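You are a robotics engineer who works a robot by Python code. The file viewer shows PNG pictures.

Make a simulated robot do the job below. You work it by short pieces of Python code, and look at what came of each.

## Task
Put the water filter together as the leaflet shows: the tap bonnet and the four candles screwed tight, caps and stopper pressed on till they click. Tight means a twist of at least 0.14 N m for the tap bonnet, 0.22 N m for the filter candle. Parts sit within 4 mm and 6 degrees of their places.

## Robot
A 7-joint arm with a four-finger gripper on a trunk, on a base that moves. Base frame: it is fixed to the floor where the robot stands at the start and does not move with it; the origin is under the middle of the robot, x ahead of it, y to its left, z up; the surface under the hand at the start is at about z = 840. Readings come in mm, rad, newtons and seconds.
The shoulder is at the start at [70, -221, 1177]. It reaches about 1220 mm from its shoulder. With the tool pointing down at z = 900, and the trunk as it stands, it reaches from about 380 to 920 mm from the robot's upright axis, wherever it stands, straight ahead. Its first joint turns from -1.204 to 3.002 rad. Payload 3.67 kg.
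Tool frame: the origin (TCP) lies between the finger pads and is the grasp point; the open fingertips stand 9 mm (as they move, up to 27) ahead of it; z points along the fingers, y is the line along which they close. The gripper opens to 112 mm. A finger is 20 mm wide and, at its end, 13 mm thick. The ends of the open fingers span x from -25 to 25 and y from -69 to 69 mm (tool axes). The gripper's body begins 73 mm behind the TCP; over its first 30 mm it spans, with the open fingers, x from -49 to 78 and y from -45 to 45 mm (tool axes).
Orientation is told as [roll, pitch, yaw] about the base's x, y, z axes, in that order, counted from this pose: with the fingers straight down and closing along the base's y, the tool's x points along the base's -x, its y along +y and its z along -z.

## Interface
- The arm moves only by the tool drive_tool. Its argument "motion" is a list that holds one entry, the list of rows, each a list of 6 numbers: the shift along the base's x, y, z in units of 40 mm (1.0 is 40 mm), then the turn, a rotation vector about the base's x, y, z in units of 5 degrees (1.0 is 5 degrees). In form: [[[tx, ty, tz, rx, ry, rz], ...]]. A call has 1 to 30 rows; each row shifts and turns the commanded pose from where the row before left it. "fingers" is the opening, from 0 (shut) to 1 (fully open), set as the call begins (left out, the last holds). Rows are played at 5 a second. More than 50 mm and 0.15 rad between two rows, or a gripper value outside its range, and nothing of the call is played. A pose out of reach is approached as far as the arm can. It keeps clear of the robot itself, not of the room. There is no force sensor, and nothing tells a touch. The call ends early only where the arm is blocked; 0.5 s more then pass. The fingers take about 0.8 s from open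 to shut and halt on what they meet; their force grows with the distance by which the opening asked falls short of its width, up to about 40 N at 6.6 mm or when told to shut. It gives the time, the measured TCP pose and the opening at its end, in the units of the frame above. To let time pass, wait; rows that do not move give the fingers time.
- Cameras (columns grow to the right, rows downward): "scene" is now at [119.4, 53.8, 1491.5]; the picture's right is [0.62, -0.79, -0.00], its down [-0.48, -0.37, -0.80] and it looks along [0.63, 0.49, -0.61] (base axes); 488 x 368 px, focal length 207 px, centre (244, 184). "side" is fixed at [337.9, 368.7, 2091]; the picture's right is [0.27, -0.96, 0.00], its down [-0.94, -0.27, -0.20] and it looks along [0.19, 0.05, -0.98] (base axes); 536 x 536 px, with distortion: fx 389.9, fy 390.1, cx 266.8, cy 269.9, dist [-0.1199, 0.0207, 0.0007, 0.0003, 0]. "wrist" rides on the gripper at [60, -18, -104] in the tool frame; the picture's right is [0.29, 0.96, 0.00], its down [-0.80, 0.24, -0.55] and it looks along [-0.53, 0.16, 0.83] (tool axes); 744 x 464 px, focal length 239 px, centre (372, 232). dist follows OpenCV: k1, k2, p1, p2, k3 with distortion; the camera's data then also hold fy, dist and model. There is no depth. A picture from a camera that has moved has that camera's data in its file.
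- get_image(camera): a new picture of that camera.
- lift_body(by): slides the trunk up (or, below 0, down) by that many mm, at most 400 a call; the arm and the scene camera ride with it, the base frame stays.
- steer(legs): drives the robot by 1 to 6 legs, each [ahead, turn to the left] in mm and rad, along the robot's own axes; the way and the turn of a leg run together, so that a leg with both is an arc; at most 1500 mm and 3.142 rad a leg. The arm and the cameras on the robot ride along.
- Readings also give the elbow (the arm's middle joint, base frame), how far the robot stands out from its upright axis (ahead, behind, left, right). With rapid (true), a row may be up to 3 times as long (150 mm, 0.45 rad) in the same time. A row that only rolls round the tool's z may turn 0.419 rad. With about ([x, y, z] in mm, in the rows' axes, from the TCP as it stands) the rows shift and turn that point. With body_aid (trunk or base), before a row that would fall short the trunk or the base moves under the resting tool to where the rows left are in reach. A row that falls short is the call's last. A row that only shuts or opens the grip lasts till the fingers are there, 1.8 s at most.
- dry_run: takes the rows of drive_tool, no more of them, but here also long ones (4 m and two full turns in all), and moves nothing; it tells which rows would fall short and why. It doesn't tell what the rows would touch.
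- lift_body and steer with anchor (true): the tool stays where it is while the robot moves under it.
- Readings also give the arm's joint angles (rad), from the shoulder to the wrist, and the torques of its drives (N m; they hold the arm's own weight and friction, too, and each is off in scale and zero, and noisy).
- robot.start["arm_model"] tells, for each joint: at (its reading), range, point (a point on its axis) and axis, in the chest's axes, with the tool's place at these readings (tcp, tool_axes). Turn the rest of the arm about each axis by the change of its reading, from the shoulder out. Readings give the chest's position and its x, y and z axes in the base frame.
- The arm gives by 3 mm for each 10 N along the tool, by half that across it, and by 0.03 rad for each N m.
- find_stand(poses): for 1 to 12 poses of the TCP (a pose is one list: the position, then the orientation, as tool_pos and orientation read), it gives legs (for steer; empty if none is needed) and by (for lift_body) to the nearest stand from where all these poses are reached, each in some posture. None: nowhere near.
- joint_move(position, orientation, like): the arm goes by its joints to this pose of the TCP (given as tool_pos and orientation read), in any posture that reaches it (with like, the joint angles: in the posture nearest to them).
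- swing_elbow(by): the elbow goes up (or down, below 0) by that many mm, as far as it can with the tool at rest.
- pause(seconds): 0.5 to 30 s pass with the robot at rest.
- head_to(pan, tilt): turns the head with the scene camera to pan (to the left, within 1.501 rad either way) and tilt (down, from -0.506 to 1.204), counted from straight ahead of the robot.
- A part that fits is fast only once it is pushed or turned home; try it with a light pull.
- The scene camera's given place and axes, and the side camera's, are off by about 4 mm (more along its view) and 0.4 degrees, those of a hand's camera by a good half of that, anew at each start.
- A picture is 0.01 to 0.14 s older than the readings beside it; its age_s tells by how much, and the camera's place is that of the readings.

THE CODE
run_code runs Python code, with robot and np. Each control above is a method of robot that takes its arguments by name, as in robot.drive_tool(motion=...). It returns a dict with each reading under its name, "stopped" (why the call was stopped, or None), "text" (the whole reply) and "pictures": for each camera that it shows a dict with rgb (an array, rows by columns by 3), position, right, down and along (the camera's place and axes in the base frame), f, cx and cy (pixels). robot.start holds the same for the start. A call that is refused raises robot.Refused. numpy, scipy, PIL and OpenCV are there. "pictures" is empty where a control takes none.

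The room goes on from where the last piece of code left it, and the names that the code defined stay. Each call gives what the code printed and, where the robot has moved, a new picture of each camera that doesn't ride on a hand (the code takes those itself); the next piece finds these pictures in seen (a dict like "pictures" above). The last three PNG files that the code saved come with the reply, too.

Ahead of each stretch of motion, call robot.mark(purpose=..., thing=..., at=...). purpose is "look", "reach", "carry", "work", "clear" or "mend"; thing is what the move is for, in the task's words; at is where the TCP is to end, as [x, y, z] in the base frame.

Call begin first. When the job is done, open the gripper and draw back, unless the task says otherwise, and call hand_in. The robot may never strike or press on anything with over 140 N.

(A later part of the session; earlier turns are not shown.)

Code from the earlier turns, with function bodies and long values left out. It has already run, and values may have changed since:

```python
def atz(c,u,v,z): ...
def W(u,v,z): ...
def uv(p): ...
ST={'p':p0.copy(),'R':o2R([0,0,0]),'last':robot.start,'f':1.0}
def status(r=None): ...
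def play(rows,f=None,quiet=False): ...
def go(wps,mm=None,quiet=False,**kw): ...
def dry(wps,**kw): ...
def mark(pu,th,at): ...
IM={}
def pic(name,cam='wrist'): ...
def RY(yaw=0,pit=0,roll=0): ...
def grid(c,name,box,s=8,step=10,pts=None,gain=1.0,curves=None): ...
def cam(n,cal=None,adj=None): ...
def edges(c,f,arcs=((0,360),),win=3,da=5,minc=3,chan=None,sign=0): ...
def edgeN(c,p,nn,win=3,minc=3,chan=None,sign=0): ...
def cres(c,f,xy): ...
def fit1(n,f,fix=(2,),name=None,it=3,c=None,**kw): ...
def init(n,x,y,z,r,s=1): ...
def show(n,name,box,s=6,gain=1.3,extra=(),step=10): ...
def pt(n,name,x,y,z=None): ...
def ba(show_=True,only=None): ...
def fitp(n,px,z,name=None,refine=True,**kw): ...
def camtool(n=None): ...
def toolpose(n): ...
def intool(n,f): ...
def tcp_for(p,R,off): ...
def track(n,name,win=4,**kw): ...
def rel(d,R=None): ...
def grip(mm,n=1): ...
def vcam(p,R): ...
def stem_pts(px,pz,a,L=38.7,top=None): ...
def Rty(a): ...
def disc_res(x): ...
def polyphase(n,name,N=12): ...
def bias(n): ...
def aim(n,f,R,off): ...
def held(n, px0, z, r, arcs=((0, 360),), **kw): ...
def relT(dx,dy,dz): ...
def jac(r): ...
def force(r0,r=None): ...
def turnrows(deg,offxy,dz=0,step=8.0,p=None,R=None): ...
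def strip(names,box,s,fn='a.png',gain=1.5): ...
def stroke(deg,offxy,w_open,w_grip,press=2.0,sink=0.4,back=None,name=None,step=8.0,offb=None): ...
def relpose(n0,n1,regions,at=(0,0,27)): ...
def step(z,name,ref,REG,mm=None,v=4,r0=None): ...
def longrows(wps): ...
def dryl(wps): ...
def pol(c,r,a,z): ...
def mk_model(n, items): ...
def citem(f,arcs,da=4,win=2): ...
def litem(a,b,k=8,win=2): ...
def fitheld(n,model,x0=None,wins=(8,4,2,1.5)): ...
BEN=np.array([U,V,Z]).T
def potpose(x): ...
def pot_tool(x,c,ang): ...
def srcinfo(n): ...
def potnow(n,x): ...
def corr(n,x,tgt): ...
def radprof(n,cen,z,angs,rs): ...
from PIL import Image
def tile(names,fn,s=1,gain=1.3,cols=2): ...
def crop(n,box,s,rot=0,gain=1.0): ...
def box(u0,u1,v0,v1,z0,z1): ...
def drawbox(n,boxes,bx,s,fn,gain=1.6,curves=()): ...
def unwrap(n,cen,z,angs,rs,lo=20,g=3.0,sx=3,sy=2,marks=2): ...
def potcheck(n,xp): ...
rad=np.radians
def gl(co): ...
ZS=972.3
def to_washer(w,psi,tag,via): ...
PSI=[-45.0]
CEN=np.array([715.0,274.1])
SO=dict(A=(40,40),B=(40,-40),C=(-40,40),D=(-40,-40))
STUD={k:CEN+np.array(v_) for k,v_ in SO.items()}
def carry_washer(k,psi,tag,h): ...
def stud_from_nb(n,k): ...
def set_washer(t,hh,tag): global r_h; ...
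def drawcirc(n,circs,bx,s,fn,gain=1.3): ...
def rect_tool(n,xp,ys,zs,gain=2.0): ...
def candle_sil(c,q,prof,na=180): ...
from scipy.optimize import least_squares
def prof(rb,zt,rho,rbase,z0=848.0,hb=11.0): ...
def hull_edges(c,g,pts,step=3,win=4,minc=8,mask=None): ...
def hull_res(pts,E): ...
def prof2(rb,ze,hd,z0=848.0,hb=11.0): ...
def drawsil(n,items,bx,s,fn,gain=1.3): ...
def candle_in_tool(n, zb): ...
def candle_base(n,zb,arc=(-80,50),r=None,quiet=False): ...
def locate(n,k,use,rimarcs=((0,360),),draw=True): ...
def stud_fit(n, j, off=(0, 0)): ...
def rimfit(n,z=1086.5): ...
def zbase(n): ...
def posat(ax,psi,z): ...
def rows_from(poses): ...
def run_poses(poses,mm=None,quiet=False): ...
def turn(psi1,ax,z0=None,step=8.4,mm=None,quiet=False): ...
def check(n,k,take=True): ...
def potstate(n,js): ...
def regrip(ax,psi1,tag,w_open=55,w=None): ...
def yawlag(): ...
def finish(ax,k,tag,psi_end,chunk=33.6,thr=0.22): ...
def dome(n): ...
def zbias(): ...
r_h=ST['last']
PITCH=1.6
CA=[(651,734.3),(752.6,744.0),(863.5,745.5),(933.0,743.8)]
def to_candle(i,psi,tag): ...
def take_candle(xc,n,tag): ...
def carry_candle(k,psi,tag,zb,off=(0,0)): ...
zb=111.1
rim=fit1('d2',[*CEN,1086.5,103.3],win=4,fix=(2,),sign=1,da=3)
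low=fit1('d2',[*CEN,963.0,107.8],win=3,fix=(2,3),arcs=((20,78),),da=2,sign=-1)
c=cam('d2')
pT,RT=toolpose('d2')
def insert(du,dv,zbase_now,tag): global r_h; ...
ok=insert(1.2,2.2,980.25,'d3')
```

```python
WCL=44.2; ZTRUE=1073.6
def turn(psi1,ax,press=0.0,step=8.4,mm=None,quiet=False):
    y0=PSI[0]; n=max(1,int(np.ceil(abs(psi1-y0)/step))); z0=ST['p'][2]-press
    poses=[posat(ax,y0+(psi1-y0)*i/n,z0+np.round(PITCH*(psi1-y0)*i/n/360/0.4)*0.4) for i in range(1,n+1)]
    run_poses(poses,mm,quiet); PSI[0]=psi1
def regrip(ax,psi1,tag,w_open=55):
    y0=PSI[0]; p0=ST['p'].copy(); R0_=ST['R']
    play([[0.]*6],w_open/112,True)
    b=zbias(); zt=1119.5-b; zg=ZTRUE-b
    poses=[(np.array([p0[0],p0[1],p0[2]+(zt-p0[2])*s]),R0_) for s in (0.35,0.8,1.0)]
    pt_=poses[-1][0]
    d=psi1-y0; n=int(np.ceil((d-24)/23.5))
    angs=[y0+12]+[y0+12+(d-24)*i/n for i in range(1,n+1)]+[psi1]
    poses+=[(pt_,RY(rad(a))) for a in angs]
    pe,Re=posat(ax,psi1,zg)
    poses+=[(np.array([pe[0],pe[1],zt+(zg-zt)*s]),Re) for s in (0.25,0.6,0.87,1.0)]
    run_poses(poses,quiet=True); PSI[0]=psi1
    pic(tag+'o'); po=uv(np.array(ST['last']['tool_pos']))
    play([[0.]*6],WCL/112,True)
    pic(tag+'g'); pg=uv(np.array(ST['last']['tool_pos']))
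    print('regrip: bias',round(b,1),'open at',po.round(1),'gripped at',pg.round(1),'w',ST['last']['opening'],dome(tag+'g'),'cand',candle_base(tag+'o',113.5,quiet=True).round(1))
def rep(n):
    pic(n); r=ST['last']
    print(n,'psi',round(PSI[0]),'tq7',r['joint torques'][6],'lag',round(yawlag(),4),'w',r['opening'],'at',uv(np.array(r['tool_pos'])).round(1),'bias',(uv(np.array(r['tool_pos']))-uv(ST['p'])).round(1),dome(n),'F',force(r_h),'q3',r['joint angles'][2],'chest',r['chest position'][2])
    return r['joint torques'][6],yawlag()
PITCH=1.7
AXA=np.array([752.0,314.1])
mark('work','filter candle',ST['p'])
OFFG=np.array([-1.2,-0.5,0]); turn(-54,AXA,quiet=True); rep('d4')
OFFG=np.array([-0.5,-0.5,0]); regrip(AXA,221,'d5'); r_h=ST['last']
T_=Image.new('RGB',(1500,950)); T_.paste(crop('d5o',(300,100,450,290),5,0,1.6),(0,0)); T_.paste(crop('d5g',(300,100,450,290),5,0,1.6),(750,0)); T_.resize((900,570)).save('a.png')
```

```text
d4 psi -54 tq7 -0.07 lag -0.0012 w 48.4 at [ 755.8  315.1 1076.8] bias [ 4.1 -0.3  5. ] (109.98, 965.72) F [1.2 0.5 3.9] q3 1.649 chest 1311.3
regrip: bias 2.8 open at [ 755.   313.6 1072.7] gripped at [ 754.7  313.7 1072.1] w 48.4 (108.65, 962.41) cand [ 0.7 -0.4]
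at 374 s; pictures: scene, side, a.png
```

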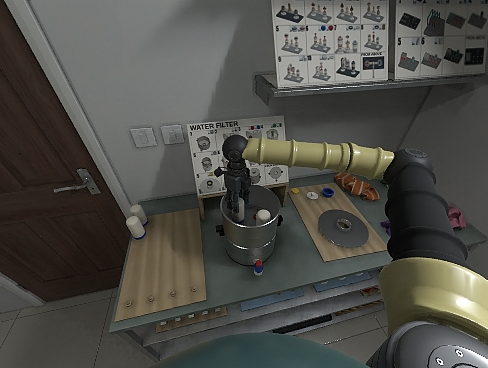

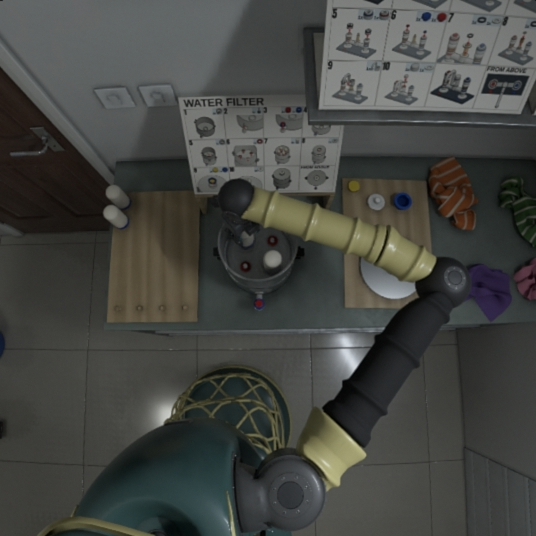

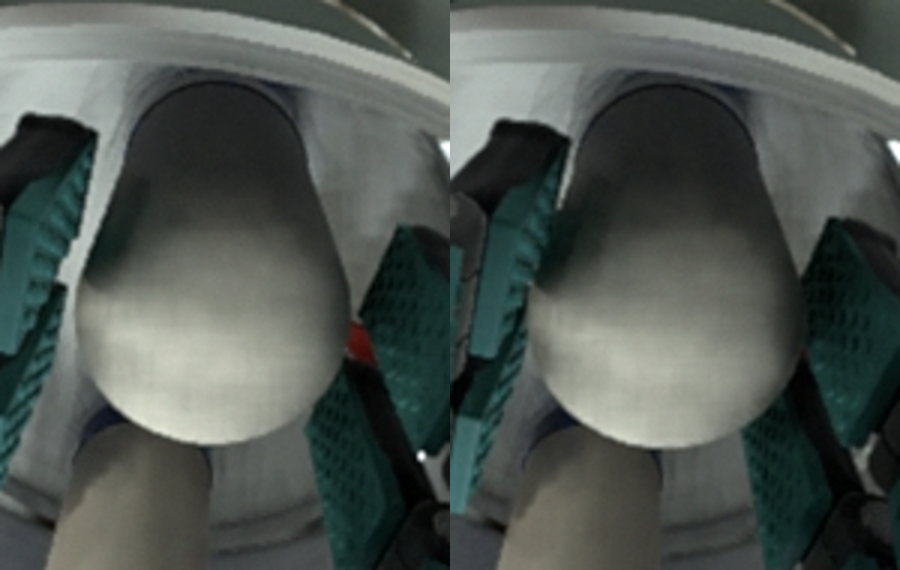

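```python
go([rel((0.5,0.3,2.2))],mm=52,v=2,quiet=True); play([[0.]*6],WCL/112,True); status(); r_h=ST['last']
AXA=np.array([752.4,314.4]); ZTRUE=1075.0
turn(-54,AXA,press=0.5,quiet=True); rep('d6')
regrip(AXA,221,'d7'); r_h=ST['last']
if ST['last']['tool_pos'][2]>1073.0 and ST['last']['tool_pos'][2]<1077.5:
    turn(-54,AXA,press=0.5,quiet=True); rep('d8')
    potstate('d8','BC')
    grid(IM['d8'],'a.png',(0,0,744,464),s=1.5,step=50,gain=1.5)
```

```text
t 375.9 uvz [ 754.8  313.9 1073.9] cmd [ 753.2  314.4 1073. ] o [-0.004 -0.003 -2.134] dR [-0.     0.005 -0.005] open 48.0 stopped None
  q [1.471, 0.916, 1.658, 2.025, -1.618, -1.606, -2.625] tq [41.0, 1.59, 17.78, -1.85, -0.94, 0.17, 0.0] chest z 1312.4
d6 psi -54 tq7 -0.33 lag -0.0082 w 48.0 at [ 755.8  313.7 1073.8] bias [ 3.2 -1.4  2.5] (110.97, 962.13) F [7.4 0.1 1.5] q3 1.731 chest 1313.9
regrip: bias 1.7 open at [ 757.1  313.8 1076.3] gripped at [ 757.1  314.5 1074. ] w 48.6 (112.28, 962.28) cand [ 0.6 -0.9]
d8 psi -54 tq7 -0.23 lag -0.0002 w 47.9 at [ 755.5  315.7 1074.3] bias [3.  0.6 2.7] (112.46, 960.65) F [ 3.3  0.9 -0.6] q3 1.829 chest 1312.5
d8 None [753.33 230.55 958.7   17.52] n 25 / 38 rms 0.49
d8 None [754.77 231.06 972.3    4.07] n 43 / 58 rms 0.42
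d8 None [674.36 316.56 958.7   16.  ] n 72 / 72 rms 0.23
d8 None [675.12 317.02 972.3    5.29] n 72 / 72 rms 0.26
pot angle -2.18
at 396 s; pictures: scene, side, a.png
```

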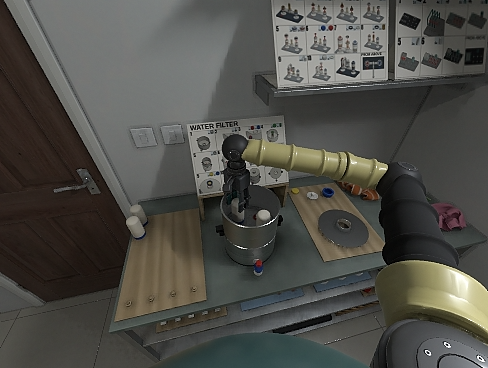

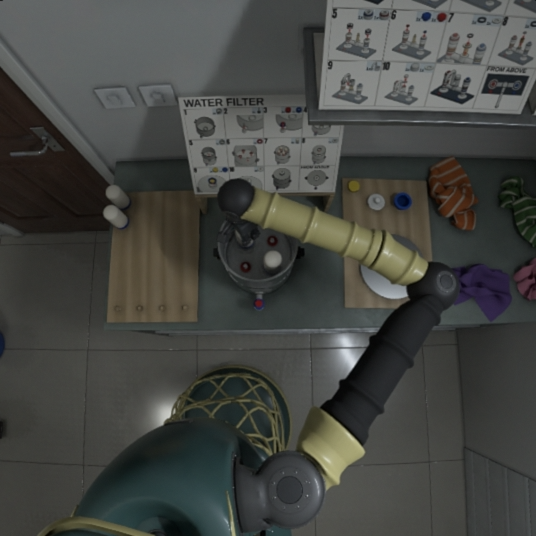

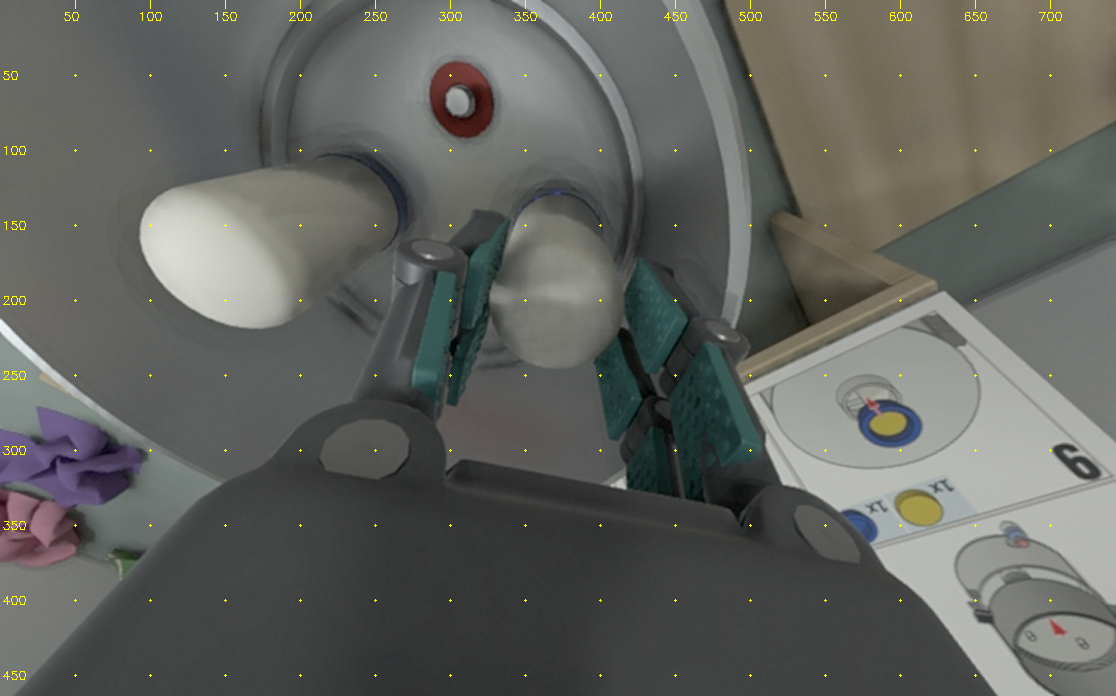

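```python
print('elbow',uv(np.array(ST['last']['elbow'])).round(0))
def finish(ax,tag,psi_free,psi_end,chunk=16.8):
    turn(psi_free,ax,press=0.5,quiet=True); t7,yl=rep(tag+'_'); hits=int(t7>0.15 and yl>0.006); i=0
    while PSI[0]>psi_end+1 and hits<2:
        turn(max(psi_end,PSI[0]-chunk),ax,quiet=True); t7,yl=rep(f'{tag}_{i}'); i+=1
        hits=hits+1 if (t7>0.12 and yl>0.006) else 0
    return hits
ZTRUE=1074.6
regrip(AXA,221,'d9'); r_h=ST['last']
if 1072.8<ST['last']['tool_pos'][2]<1077.5:
    hits=finish(AXA,'d10',10,-85); print(hits)
    pic('d11'); potstate('d11','BC')
    grid(IM['d11'],'a.png',(0,0,744,464),s=1.5,step=50,gain=1.5)
print('elbow',uv(np.array(ST['last']['elbow'])).round(0))
```

```text
elbow [ 559. -119. 1238.]
regrip: bias 2.9 open at [ 756.7  313.1 1073.3] gripped at [ 756.1  314.5 1073.5] w 49.0 (112.61, 959.9) cand [ 0.9 -1.8]
d10_ psi 10 tq7 -0.14 lag 0.0028 w 47.9 at [ 754.6  314.4 1072.1] bias [ 2.8 -0.4  1.7] (112.13, 959.65) F [7.7 0.7 2. ] q3 1.82 chest 1313.2
d10_0 psi -7 tq7 -0.23 lag 0.002 w 47.9 at [ 754.5  314.2 1072. ] bias [ 2.6 -0.7  1.6] (111.79, 959.68) F [ 6.9 -2.5  0.8] q3 1.819 chest 1310.4
d10_1 psi -24 tq7 -0.2 lag 0.0012 w 47.9 at [ 754.4  314.1 1071.9] bias [ 2.2 -1.   1.5] (112.01, 959.46) F [ 6.2 -0.5  1.3] q3 1.838 chest 1310.8
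d10_2 psi -40 tq7 0.08 lag 0.0114 w 47.9 at [ 755.2  314.3 1072.5] bias [ 2.9 -0.8  2.1] (111.92, 959.51) F [5.9 0.2 2.6] q3 1.845 chest 1314.7
d10_3 psi -57 tq7 0.21 lag 0.0046 w 47.9 at [ 755.5  314.5 1072.6] bias [ 2.9 -0.6  2.2] (110.97, 961.33) F [ 7.5 -5.   0.4] q3 1.845 chest 1312.5
d10_4 psi -74 tq7 0.39 lag 0.0179 w 47.9 at [ 755.2  314.6 1072.8] bias [ 2.4 -0.5  2.4] (110.26, 961.88) F [ 5.6 -4.  -1.5] q3 1.868 chest 1311.8
d10_5 psi -85 tq7 0.39 lag 0.0138 w 48.5 at [ 756.1  313.5 1073.1] bias [ 3.3 -1.4  2.7] (110.64, 961.51) F [ 5.1 -2.7  0.1] q3 1.873 chest 1310.5
2
d11 None [752.14 233.23 958.7   17.25] n 29 / 40 rms 0.39
d11 None [751.66 234.18 972.3    6.06] n 60 / 66 rms 0.35
d11 None [674.85 316.26 958.7   16.11] n 72 / 72 rms 0.23
d11 None [675.93 316.79 972.3    5.22] n 72 / 72 rms 0.2
pot angle -2.49
elbow [ 557. -118. 1226.]
at 413 s; pictures: scene, side, a.png
```

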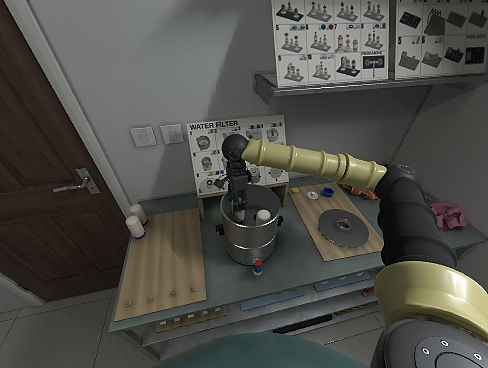

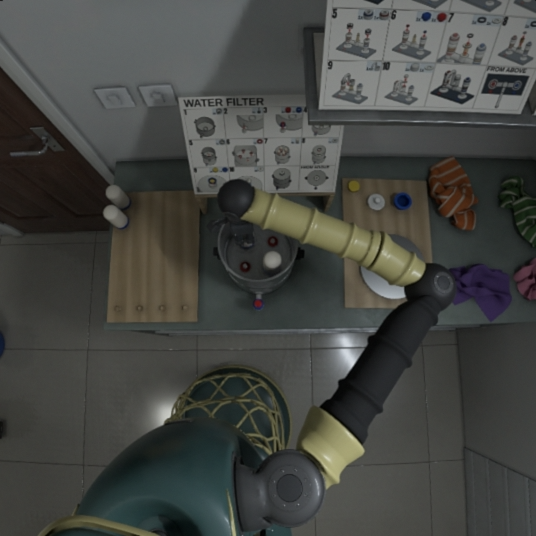

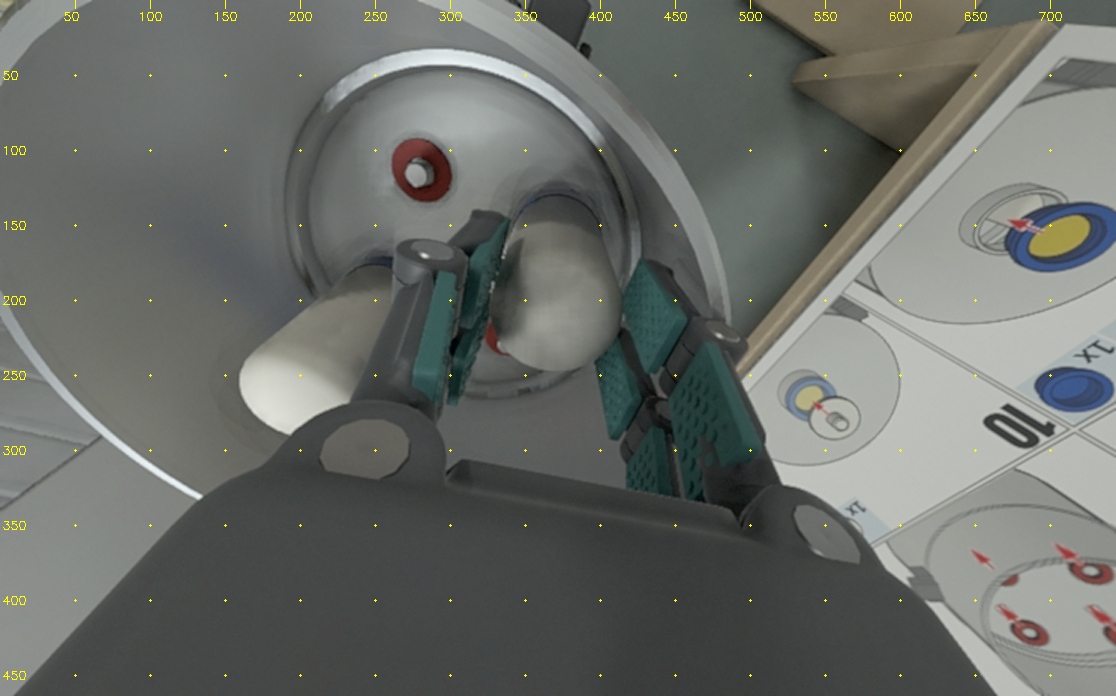

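```python
def to_candle(i,psi,tag,wopen=53):
    y0=PSI[0]; p0=ST['p'].copy(); q=uv(p0); R=RY(rad(psi))
    mark('clear','filter candle',p0+[0,0,60])
    play([[0.]*6],wopen/112,True); b=zbias(); print('bias',b)
    ST['p']=ST['p']+np.array([0,0,b-1.5]); p0=ST['p'].copy()
    go([(np.array([p0[0],p0[1],1122.]),None)],v=25,quiet=True)
    ez=ST['last']['elbow'][2]
    if ez<1300:
        r=robot.swing_elbow(by=float(1375-ez)); ST['last']=r; status(); print('elbow',uv(np.array(r['elbow'])).round(0))
    ph=tcp_for(W(*CA[i],958),R,np.array([-0.8,-0.8,26+12]))-BEN@np.array([3.0,0.3,1.5])
    d=psi-y0; e=uv(ph)
    f1=0.3; f2=0.72
    wps=[(W(q[0]+(e[0]-q[0])*0.15,q[1]+(e[1]-q[1])*0.3,1150),RY(rad(y0+d*f1))),(W(q[0]+(e[0]-q[0])*0.65,q[1]+(e[1]-q[1])*0.68,1130),RY(rad(y0+d*f2))),(ph+[0,0,45],R),(ph,R)]
    dry(wps,blend=25,w=0.14)
    mark('reach','filter candle',ph-[0,0,36])
    go(wps,blend=25,w=0.14,mm=62); PSI[0]=psi
    pic(tag)
    c=cam(tag); g=IM[tag]['rgb'].astype(float); x=np.array(CA[i],float)
    for it in range(3):
        E=hull_edges(c,g,candle_sil(c,x,prof2(24.8,943.6,14.5)),win=6-2*it,minc=4,step=2,mask=lambda q:True)
        r_=least_squares(lambda x:hull_res(candle_sil(c,x,prof2(24.8,943.6,14.5)),E),x,loss='soft_l1',f_scale=0.2); x=r_.x
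    print('candle',x.round(2),len(E),np.median(np.abs(r_.fun)).round(2),'elbow',uv(np.array(ST['last']['elbow'])).round(0))
    drawsil(tag,[(candle_sil(c,x,prof2(24.8,943.6,14.5),60),'red')],(280,90,470,300),5,'a.png',gain=1.5)
    return x
xc=to_candle(2,0,'e0',wopen=51.8)
```

```text
bias 2.8500000000001364
t 417.9 uvz [ 755.4  313.9 1122.1] cmd [ 752.9  314.9 1122. ] o [ 0.005 -0.003 -1.191] dR [-0.001 -0.006 -0.004] open 51.6 stopped None
  q [1.562, 0.915, 1.648, 2.028, -1.55, -1.639, 2.724] tq [40.6, -0.68, 18.38, -1.0, 0.06, 0.09, -0.13] chest z 1311.7
elbow [ 563. -125. 1310.]
16 every row is in reach
t 422.0 uvz [862.1 744.8 994.4] cmd [859.7 746.  994.5] o [ 0.002 -0.003  0.295] dR [ 0.003 -0.002 -0.002] open 61.7 stopped None
  q [1.461, 0.038, 1.545, 1.182, -1.665, -1.499, 1.271] tq [54.97, -2.49, 16.06, -0.53, 0.12, 0.33, -0.09] chest z 1310.7
candle [863.87 745.43] 129 0.22 elbow [ 685.  300. 1254.]
at 422 s; pictures: scene, side, a.png
```

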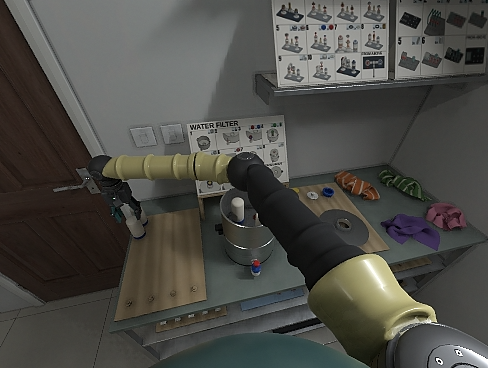

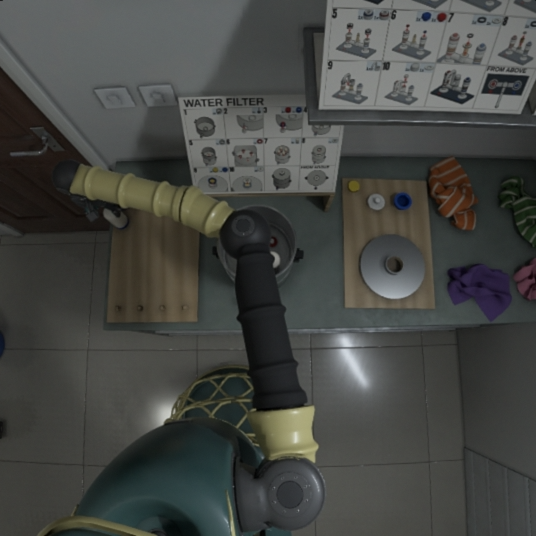

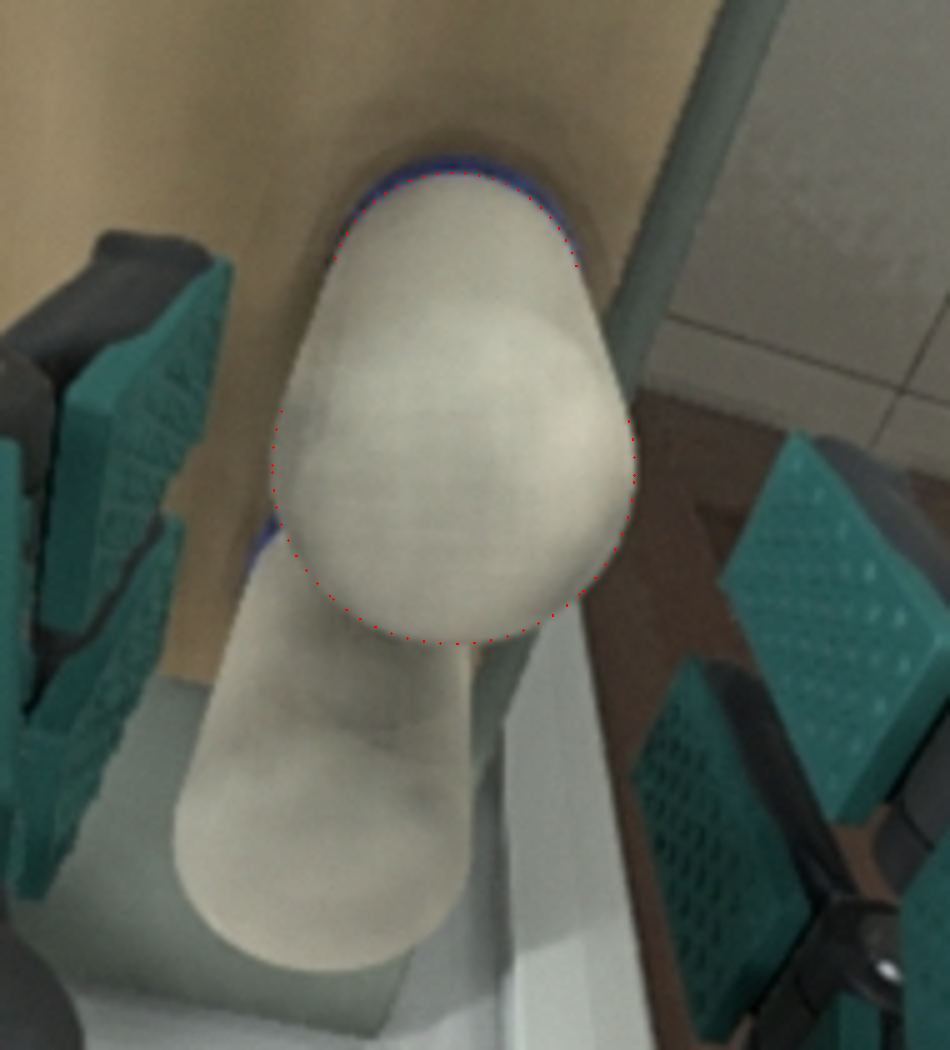

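```python
take_candle(xc,'e0','e1')
def setpot(cen,ang):
    global CEN
    CEN=np.array(cen,float); a=rad(ang); Q=np.array([[np.cos(a),-np.sin(a)],[np.sin(a),np.cos(a)]])
    for k in SO: STUD[k]=CEN+Q@np.array(SO[k],float)
setpot((714.3,274.9),-2.2); print(STUD)
zb=float(np.clip(intool('e1g',[*xc,848])[2],109,113)); print(zb)
if 47.3<ST['last']['opening']<49.2:
    carry_candle('C',222,'e2',zb)
    grid(IM['e2'],'a.png',(0,0,744,464),s=2,step=50,gain=1.6)
    print('elbow',uv(np.array(ST['last']['elbow'])).round(0))
```

```text
t 423.3 uvz [862.8 746.1 959.8] cmd [861.1 746.5 959.1] o [ 0.    -0.003  0.295] dR [ 0.001 -0.003 -0.002] open 61.7 stopped None
  q [1.426, 0.03, 1.524, 1.154, -1.686, -1.464, 1.258] tq [55.57, -3.51, 17.76, 1.05, -0.04, 0.17, 0.05] chest z 1311.1
t 424.3 uvz [864.1 745.7 960.3] cmd [861.1 746.5 959.1] o [ 0.004 -0.003  0.294] dR [ 0.005 -0.002 -0.003] open 48.0 stopped None
  q [1.428, 0.031, 1.524, 1.155, -1.684, -1.463, 1.258] tq [55.89, -2.13, 16.21, 0.13, 0.08, 0.13, -0.02] chest z 1311.1
(111.52, 847.25) (112.42, 847.18)
e1g white edge [-0.04 -0.62 25.22] fixed r [ 0.1  -0.66] 44
{'A': array([755.80602902, 313.33500429]), 'B': array([752.73500429, 233.39397098]), 'C': array([675.86499571, 316.40602902]), 'D': array([672.79397098, 236.46499571])}
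111.59396412546327
35 every row is in reach
t 433.2 uvz [ 676.1  315.9 1091.5] cmd [ 673.4  315.9 1089.7] o [ 0.002 -0.003 -2.115] dR [-0.004 -0.    -0.003] open 48.0 stopped None
  q [1.489, 0.969, 1.662, 2.215, -1.593, -1.621, -2.505] tq [38.09, 1.35, 17.22, -1.8, 0.32, -0.02, -0.2] chest z 1314.4
e2 white edge [ 0.02 -0.54 24.92] fixed r [-0.19 -0.49] 44
(112.13, 978.24)
elbow [ 543. -144. 1291.]
at 433 s; pictures: scene, side, b.png, a.png
```

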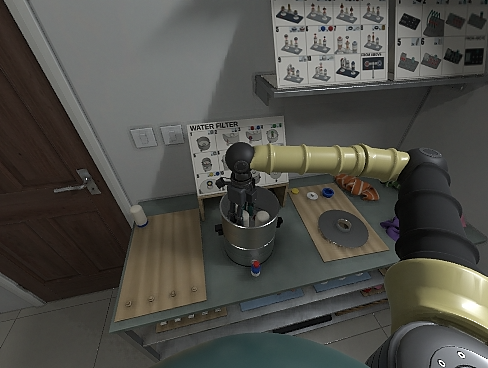

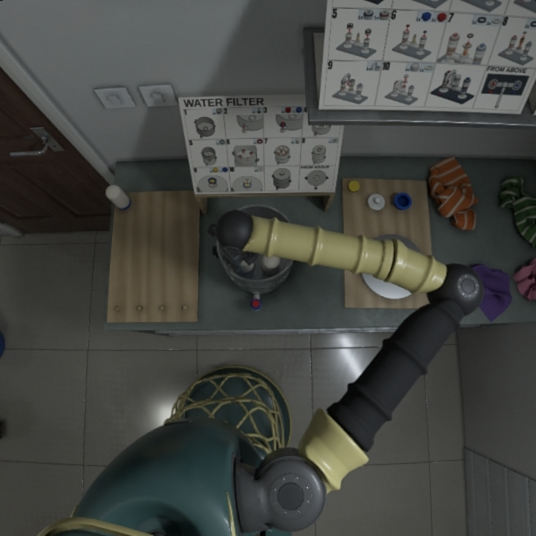

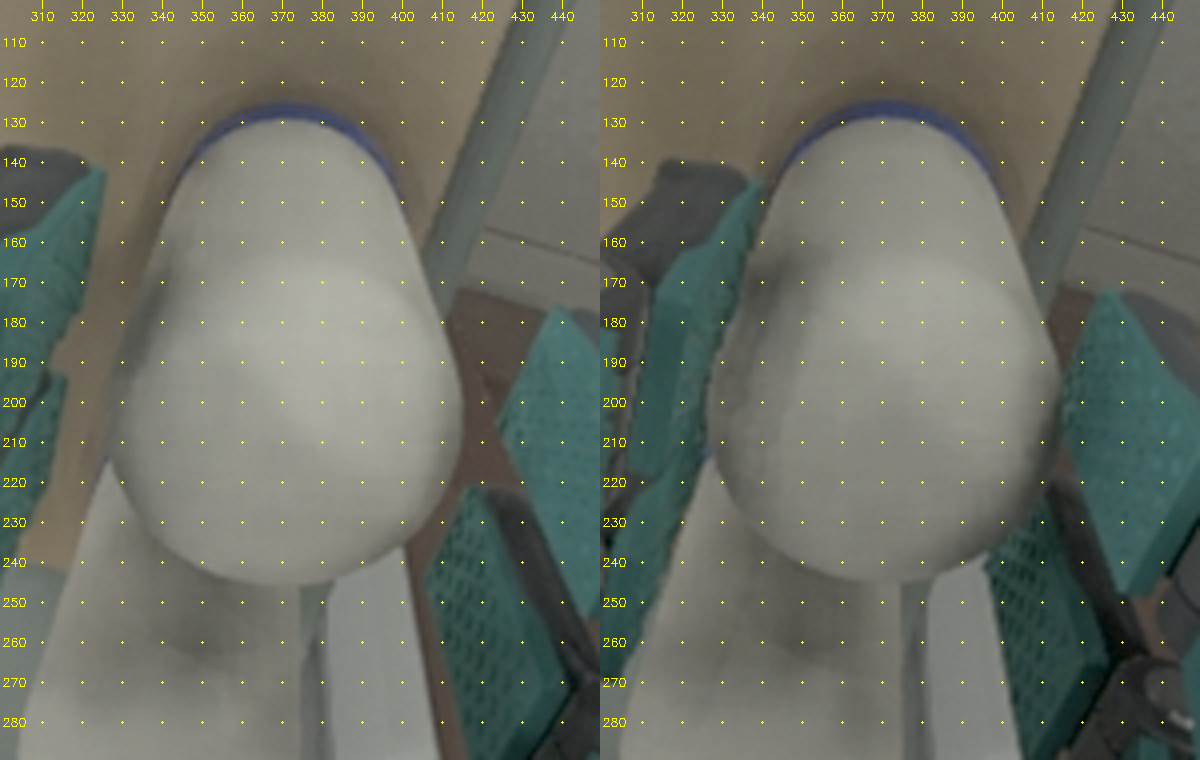

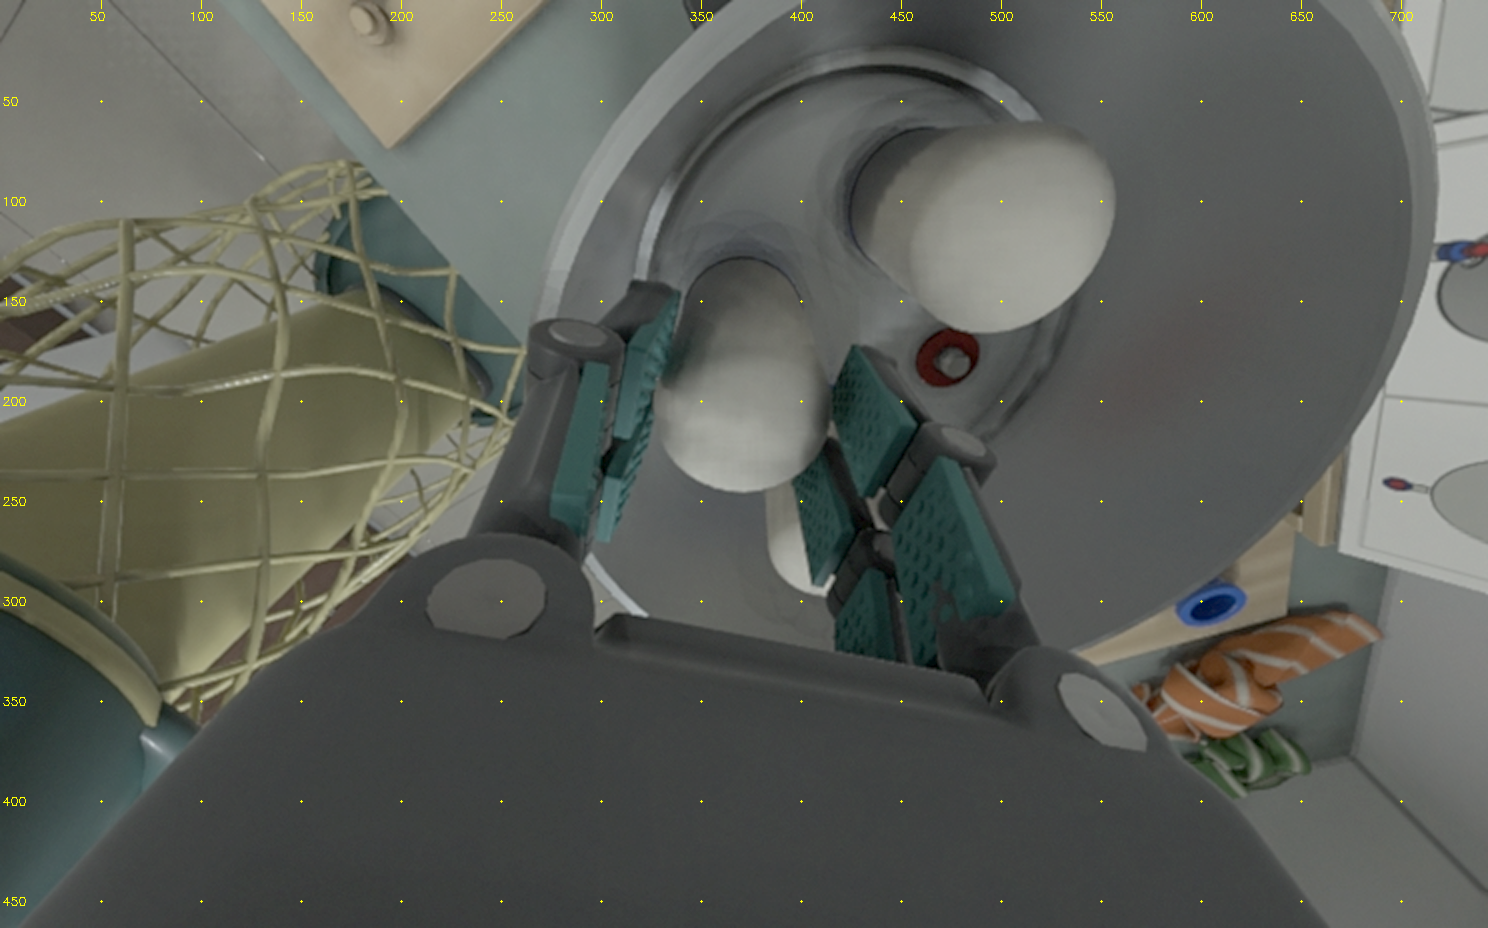

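```python
def fit_candle(n,q,z0=960.0,mask=None,wins=(6,4,2)):
    c=cam(n); g=IM[n]['rgb'].astype(float); x=np.array(q,float); P=prof2(24.8,z0+95.6,14.5,z0=z0)
    for w_ in wins:
        E=hull_edges(c,g,candle_sil(c,x,P),win=w_,minc=4,step=2,mask=mask)
        r_=least_squares(lambda x:hull_res(candle_sil(c,x,P),E),x,loss='soft_l1',f_scale=0.2); x=r_.x
    print(n,'candle',x.round(2),len(E),np.median(np.abs(r_.fun)).round(2)); return x,candle_sil(c,x,P,60)
rim=fit1('e2',[*CEN,1086.8,103.3],win=6,fix=(3,),sign=1,da=3)
rim=fit1('e2',rim,win=3,fix=(3,),sign=1,da=3)
xa,sa=fit_candle('e2',STUD['A'])
wB=fit1('e2',init('e2',473,178,958.7,16),win=3); sB=fit1('e2',init('e2',476,179.5,ZS,5.2),win=2)
for nm,q,k in (('A',xa,'A'),('B',sB[:2],'B'),('wB',wB[:2],'B')):
    d=q-rim[:2]; print(nm,np.hypot(*d).round(2),(np.degrees(np.arctan2(d[1],d[0])-np.arctan2(SO[k][1],SO[k][0]))).round(2))
d=xa-sB[:2]; print('AB',np.hypot(*d),np.degrees(np.arctan2(d[1],d[0]))-90)
pT,RT=toolpose('e2'); print('tool',uv(pT).round(2),'axis',(BEN.T@RT[:,2]).round(4),'base',uv(pT+RT@np.array([-0.15,-0.55,zb])).round(2))
drawsil('e2',[(sa,'red')],(410,45,570,205),6,'a.png',gain=1.6)
pic('side_e','side')
T_=Image.new('RGB',(1600,960)); T_.paste(crop('side_p',(210,200,310,320),8,0,1.6),(0,0)); T_.paste(crop('side_e',(210,200,310,320),8,0,1.6),(800,0)); T_.save('b.png')
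```

```text
e2 None [ 714.9   274.89 1087.05  103.3 ] n 32 / 53 rms 0.46
e2 None [ 715.02  274.82 1087.07  103.3 ] n 34 / 56 rms 0.5
e2 candle [757.1  314.75] 112 0.2
e2 None [750.59 235.83 958.7   16.25] n 63 / 71 rms 0.29
e2 None [750.6  238.48 972.3    6.7 ] n 60 / 70 rms 0.37
A 58.01 -1.5
B 50.86 -0.61
wB 52.78 -2.62
AB 76.54577240003887 -4.867370775533132
tool [ 675.97  314.89 1090.37] axis [-0.0008 -0.0028 -1.    ] base [675.4  314.88 978.78]
at 433 s; pictures: a.png, b.png
```

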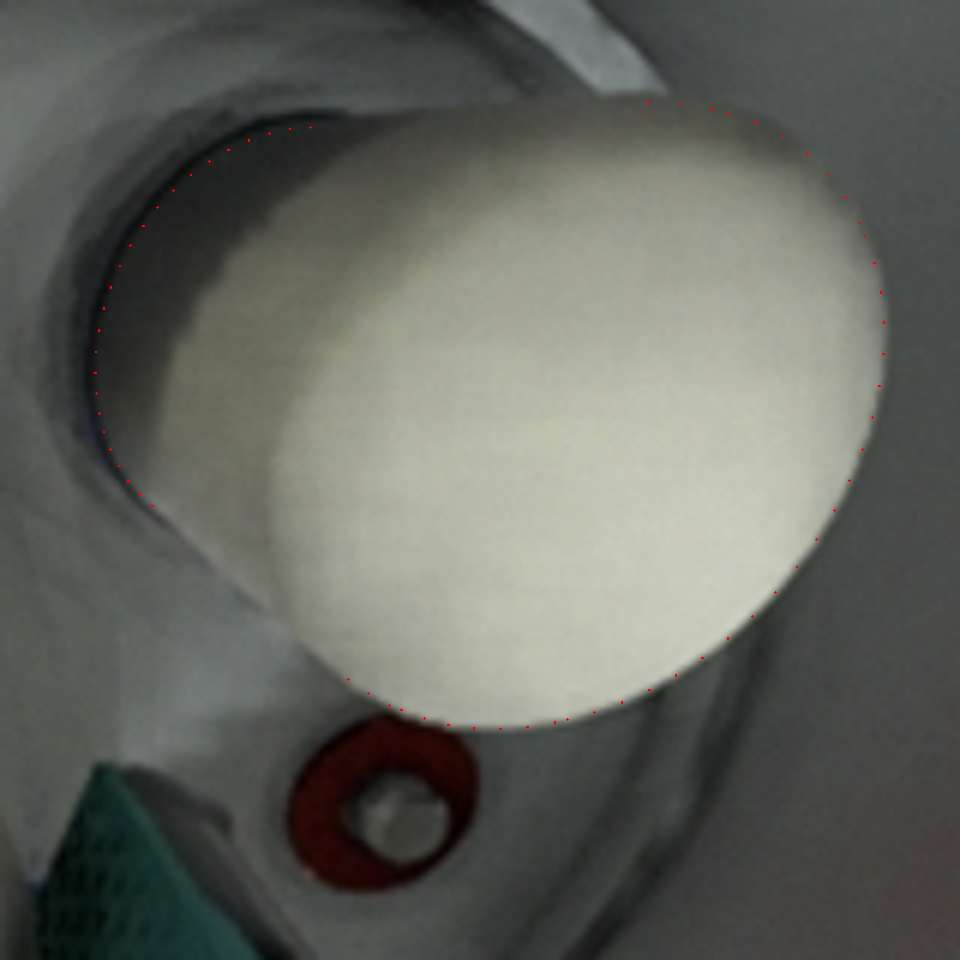

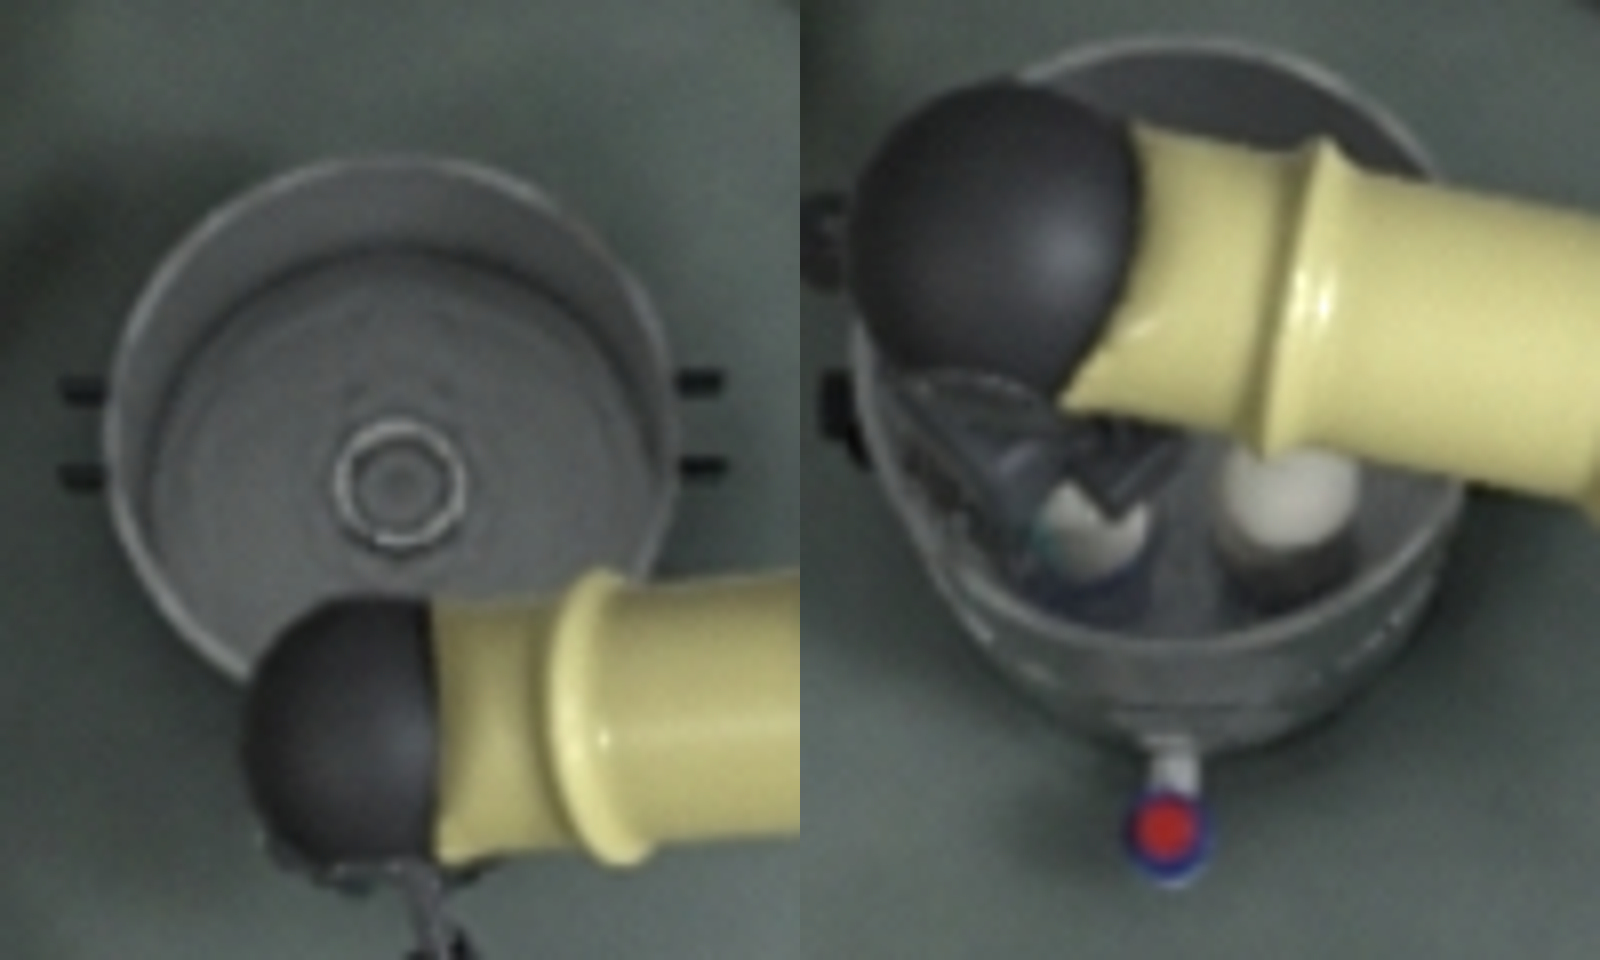

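```python
rim=fit1('e2',[714,278.6,1086.8,103.3],win=4,fix=(3,),sign=1,da=3)
rimo=fit1('e2',[714,278.6,1086.8,103.3],win=3,fix=(3,),sign=0,da=3) if False else None
sB=fit1('e2',[750.4,235.6,ZS,5.0],win=1.5,fix=(2,3))
xa,sa=fit_candle('e2',xa,mask=lambda q:q[0]>465,wins=(3,2))
print(xa, sB)
drawcirc('e2',[(rim,'red'),(sB,'lime'),(wB,'yellow')],(250,0,744,340),3,'a.png',1.6)
drawcirc('e2',[(sB,'lime'),(wB,'yellow')],(450,155,500,200),14,'b.png',2.2)
```

```text
e2 None [ 713.93  277.68 1086.66  103.3 ] n 56 / 70 rms 0.29
e2 None [751.28 236.25 972.3    5.  ] n 56 / 67 rms 0.27
e2 candle [757.18 314.78] 93 0.12
[757.18032096 314.77706705] [751.27990771 236.25351364 972.3          5.        ]
at 433 s; pictures: a.png, b.png
```

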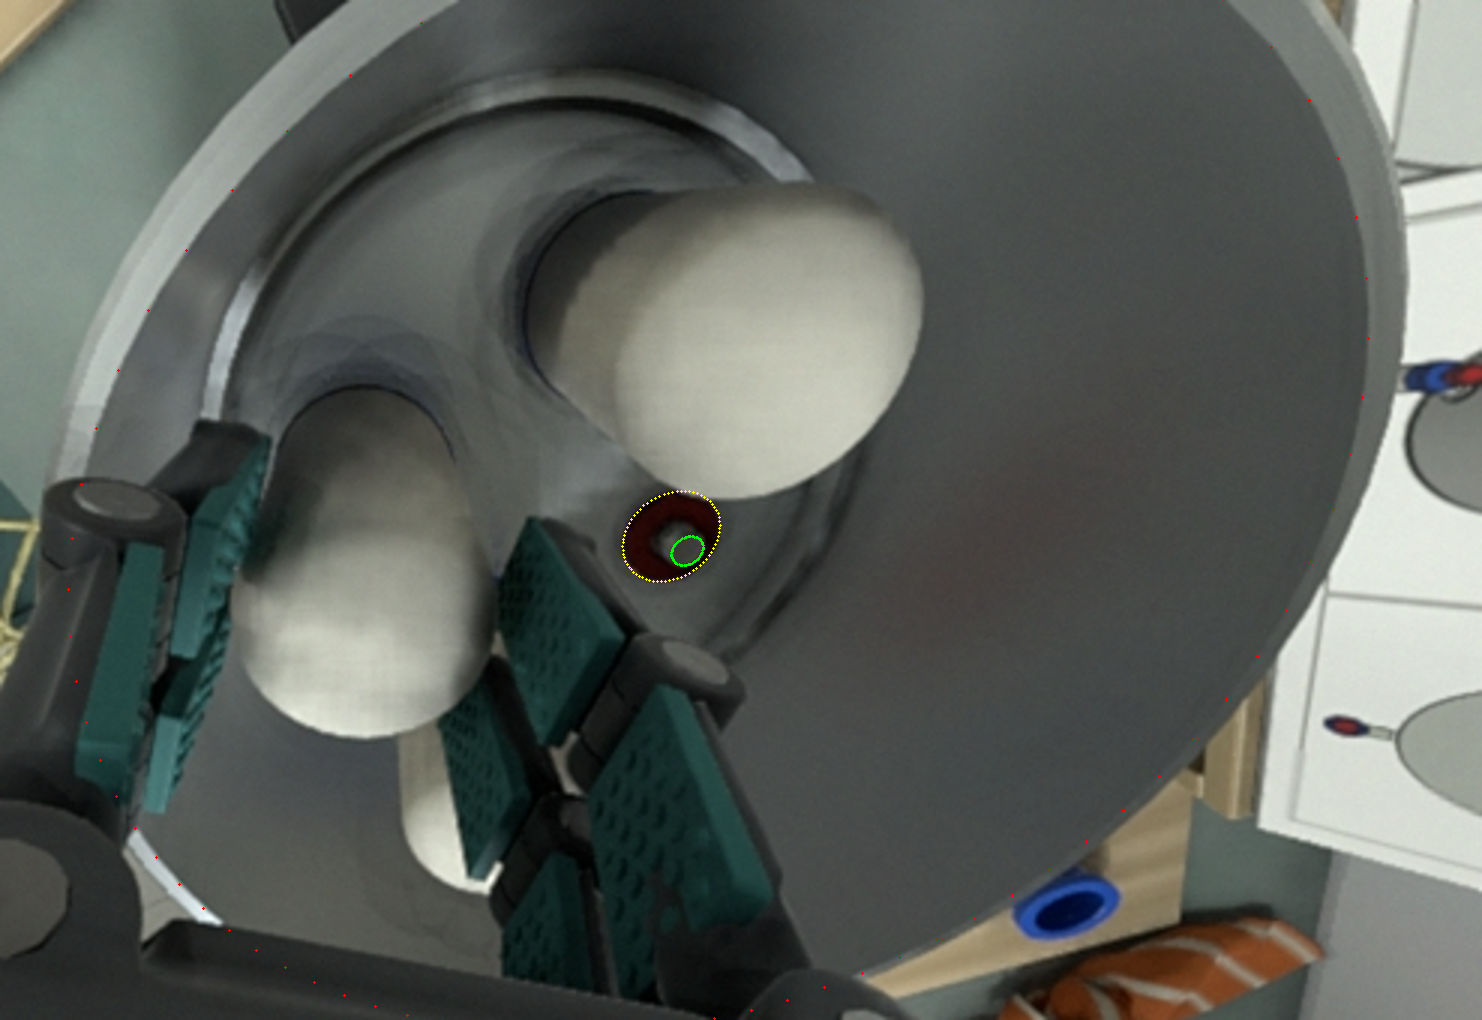

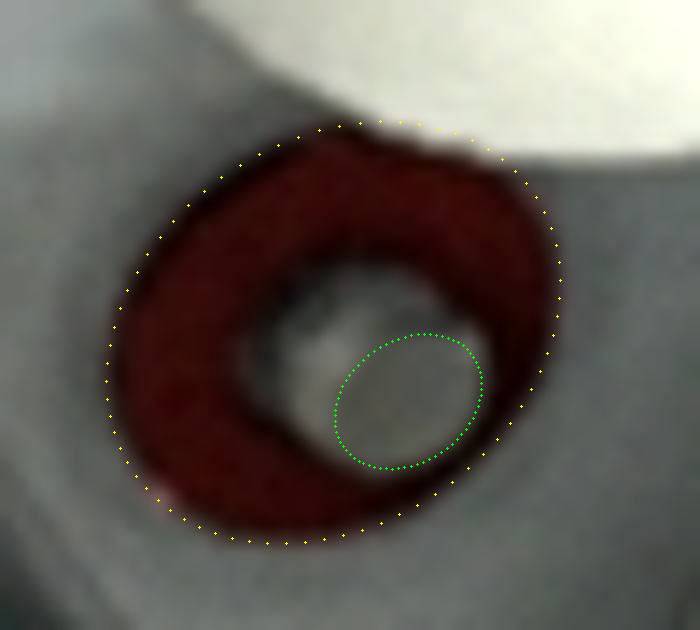

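```python
setpot((713.9,277.9),-4.4)
go([rel((2.2,6.7,-2.5))],v=5)
pic('e3')
rim=fit1('e3',[*CEN,1086.8,103.3],win=4,fix=(3,),sign=1,da=3)
xa,sa=fit_candle('e3',xa,mask=lambda q:q[0]>465,wins=(4,2))
wB=fit1('e3',[750.6,235.8,958.7,16],win=4); sB=fit1('e3',[wB[0]+.5,wB[1]+.3,ZS,5.0],win=1.5,fix=(2,3))
d=xa-rim[:2]; ang=np.degrees(np.arctan2(d[1],d[0]))-45; print(np.hypot(*d),ang)
a=rad(ang); Q=np.array([[np.cos(a),-np.sin(a)],[np.sin(a),np.cos(a)]])
dl=(sB[:2]+wB[:2])/2-(rim[:2]+Q@[40,-40]); sC=rim[:2]+Q@[-40,40]+dl; 
hb=candle_base('e3',zb); pT,RT=toolpose('e3'); bb=uv(pT+RT@np.array([hb[0],hb[1],zb]))
print('dl',dl.round(2),'stud',sC.round(2),'base',bb.round(2))
```

```text
t 434.7 uvz [ 680.1  322.4 1088.7] cmd [ 675.6  322.6 1087.2] o [ 0.002 -0.003 -2.115] dR [-0.004 -0.    -0.003] open 48.0 stopped None
  q [1.489, 0.951, 1.655, 2.204, -1.599, -1.616, -2.498] tq [38.51, 0.17, 17.42, -0.46, -0.01, 0.0, -0.05] chest z 1314.4
e3 None [ 714.3   277.08 1086.32  103.3 ] n 57 / 66 rms 0.24
e3 candle [757.53 314.41] 113 0.44
e3 None [750.92 235.53 958.7   16.38] n 58 / 64 rms 0.26
e3 None [751.37 235.84 972.3    5.  ] n 42 / 55 rms 0.37
57.1153681790811 -4.196833467420362
e3 white edge [-0.02 -0.54 24.95] fixed r [-0.2 -0.5] 44
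dl [-0.12  1.43] stud [677.21 321.33] base [678.65 321.52 976.  ]
at 435 s; pictures: scene, side
```

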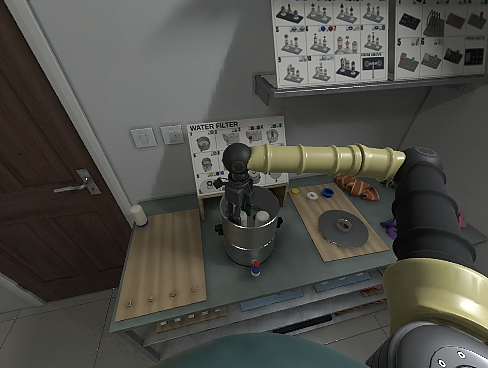

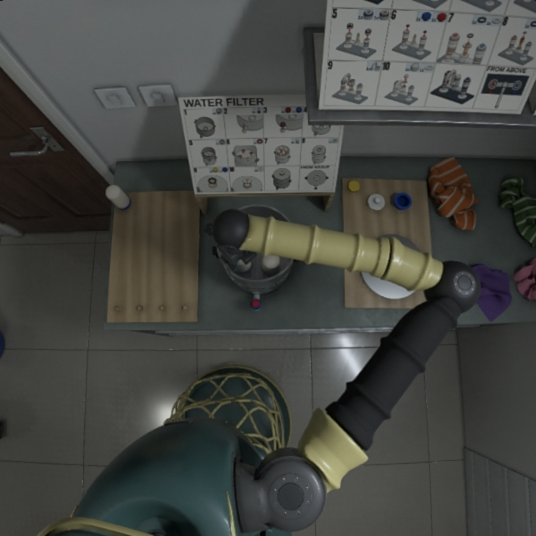

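```python
ok=insert(-1.2,-0.3,976.0,'e4')
n='e4b' if ok else 'e4a'
rim=fit1(n,[*CEN,1086.8,103.3],win=4,fix=(3,),sign=1,da=3)
pT,RT=toolpose(n); g=uv(pT+RT@np.array([-0.4,-0.6,15])); print('grip',g.round(2),'rel rim',(g[:2]-rim[:2]).round(2),'want',(Q@[-40,40]).round(2))
strip(['e3',n],(320,100,420,260),5,gain=2)
```

```text
t 435.4 uvz [ 677.5  321.5 1080.6] cmd [ 674.4  322.3 1080.2] o [ 0.002 -0.005 -2.115] dR [-0.005  0.001 -0.003] open 48.0 stopped None
  q [1.484, 0.953, 1.644, 2.208, -1.609, -1.607, -2.498] tq [37.28, 1.31, 16.4, 0.18, 0.22, 0.21, -0.29] chest z 1314.4
F [ 0.9 -0.3  2. ] short -1.1 (112.09, 968.28)
t 436.1 uvz [ 677.9  322.4 1077.6] cmd [ 674.4  322.3 1075.2] o [ 0.004 -0.005 -2.115] dR [-0.006 -0.001 -0.003] open 48.0 stopped None
  q [1.484, 0.951, 1.639, 2.206, -1.613, -1.606, -2.496] tq [35.77, 0.55, 15.48, -1.25, -0.01, 0.71, -0.25] chest z 1314.6
F [-1.2 -2.1  5.7] short 0.9 (112.07, 965.72)
e4b white edge [ 0.11 -0.48 24.97] fixed r [-0.05 -0.44] 44
e4b None [ 714.59  277.83 1086.67  103.3 ] n 49 / 55 rms 0.28
grip [ 677.03  321.29 1062.79] rel rim [-37.56  43.46] want [-36.97  42.82]
at 436 s; pictures: scene, side, a.png
```

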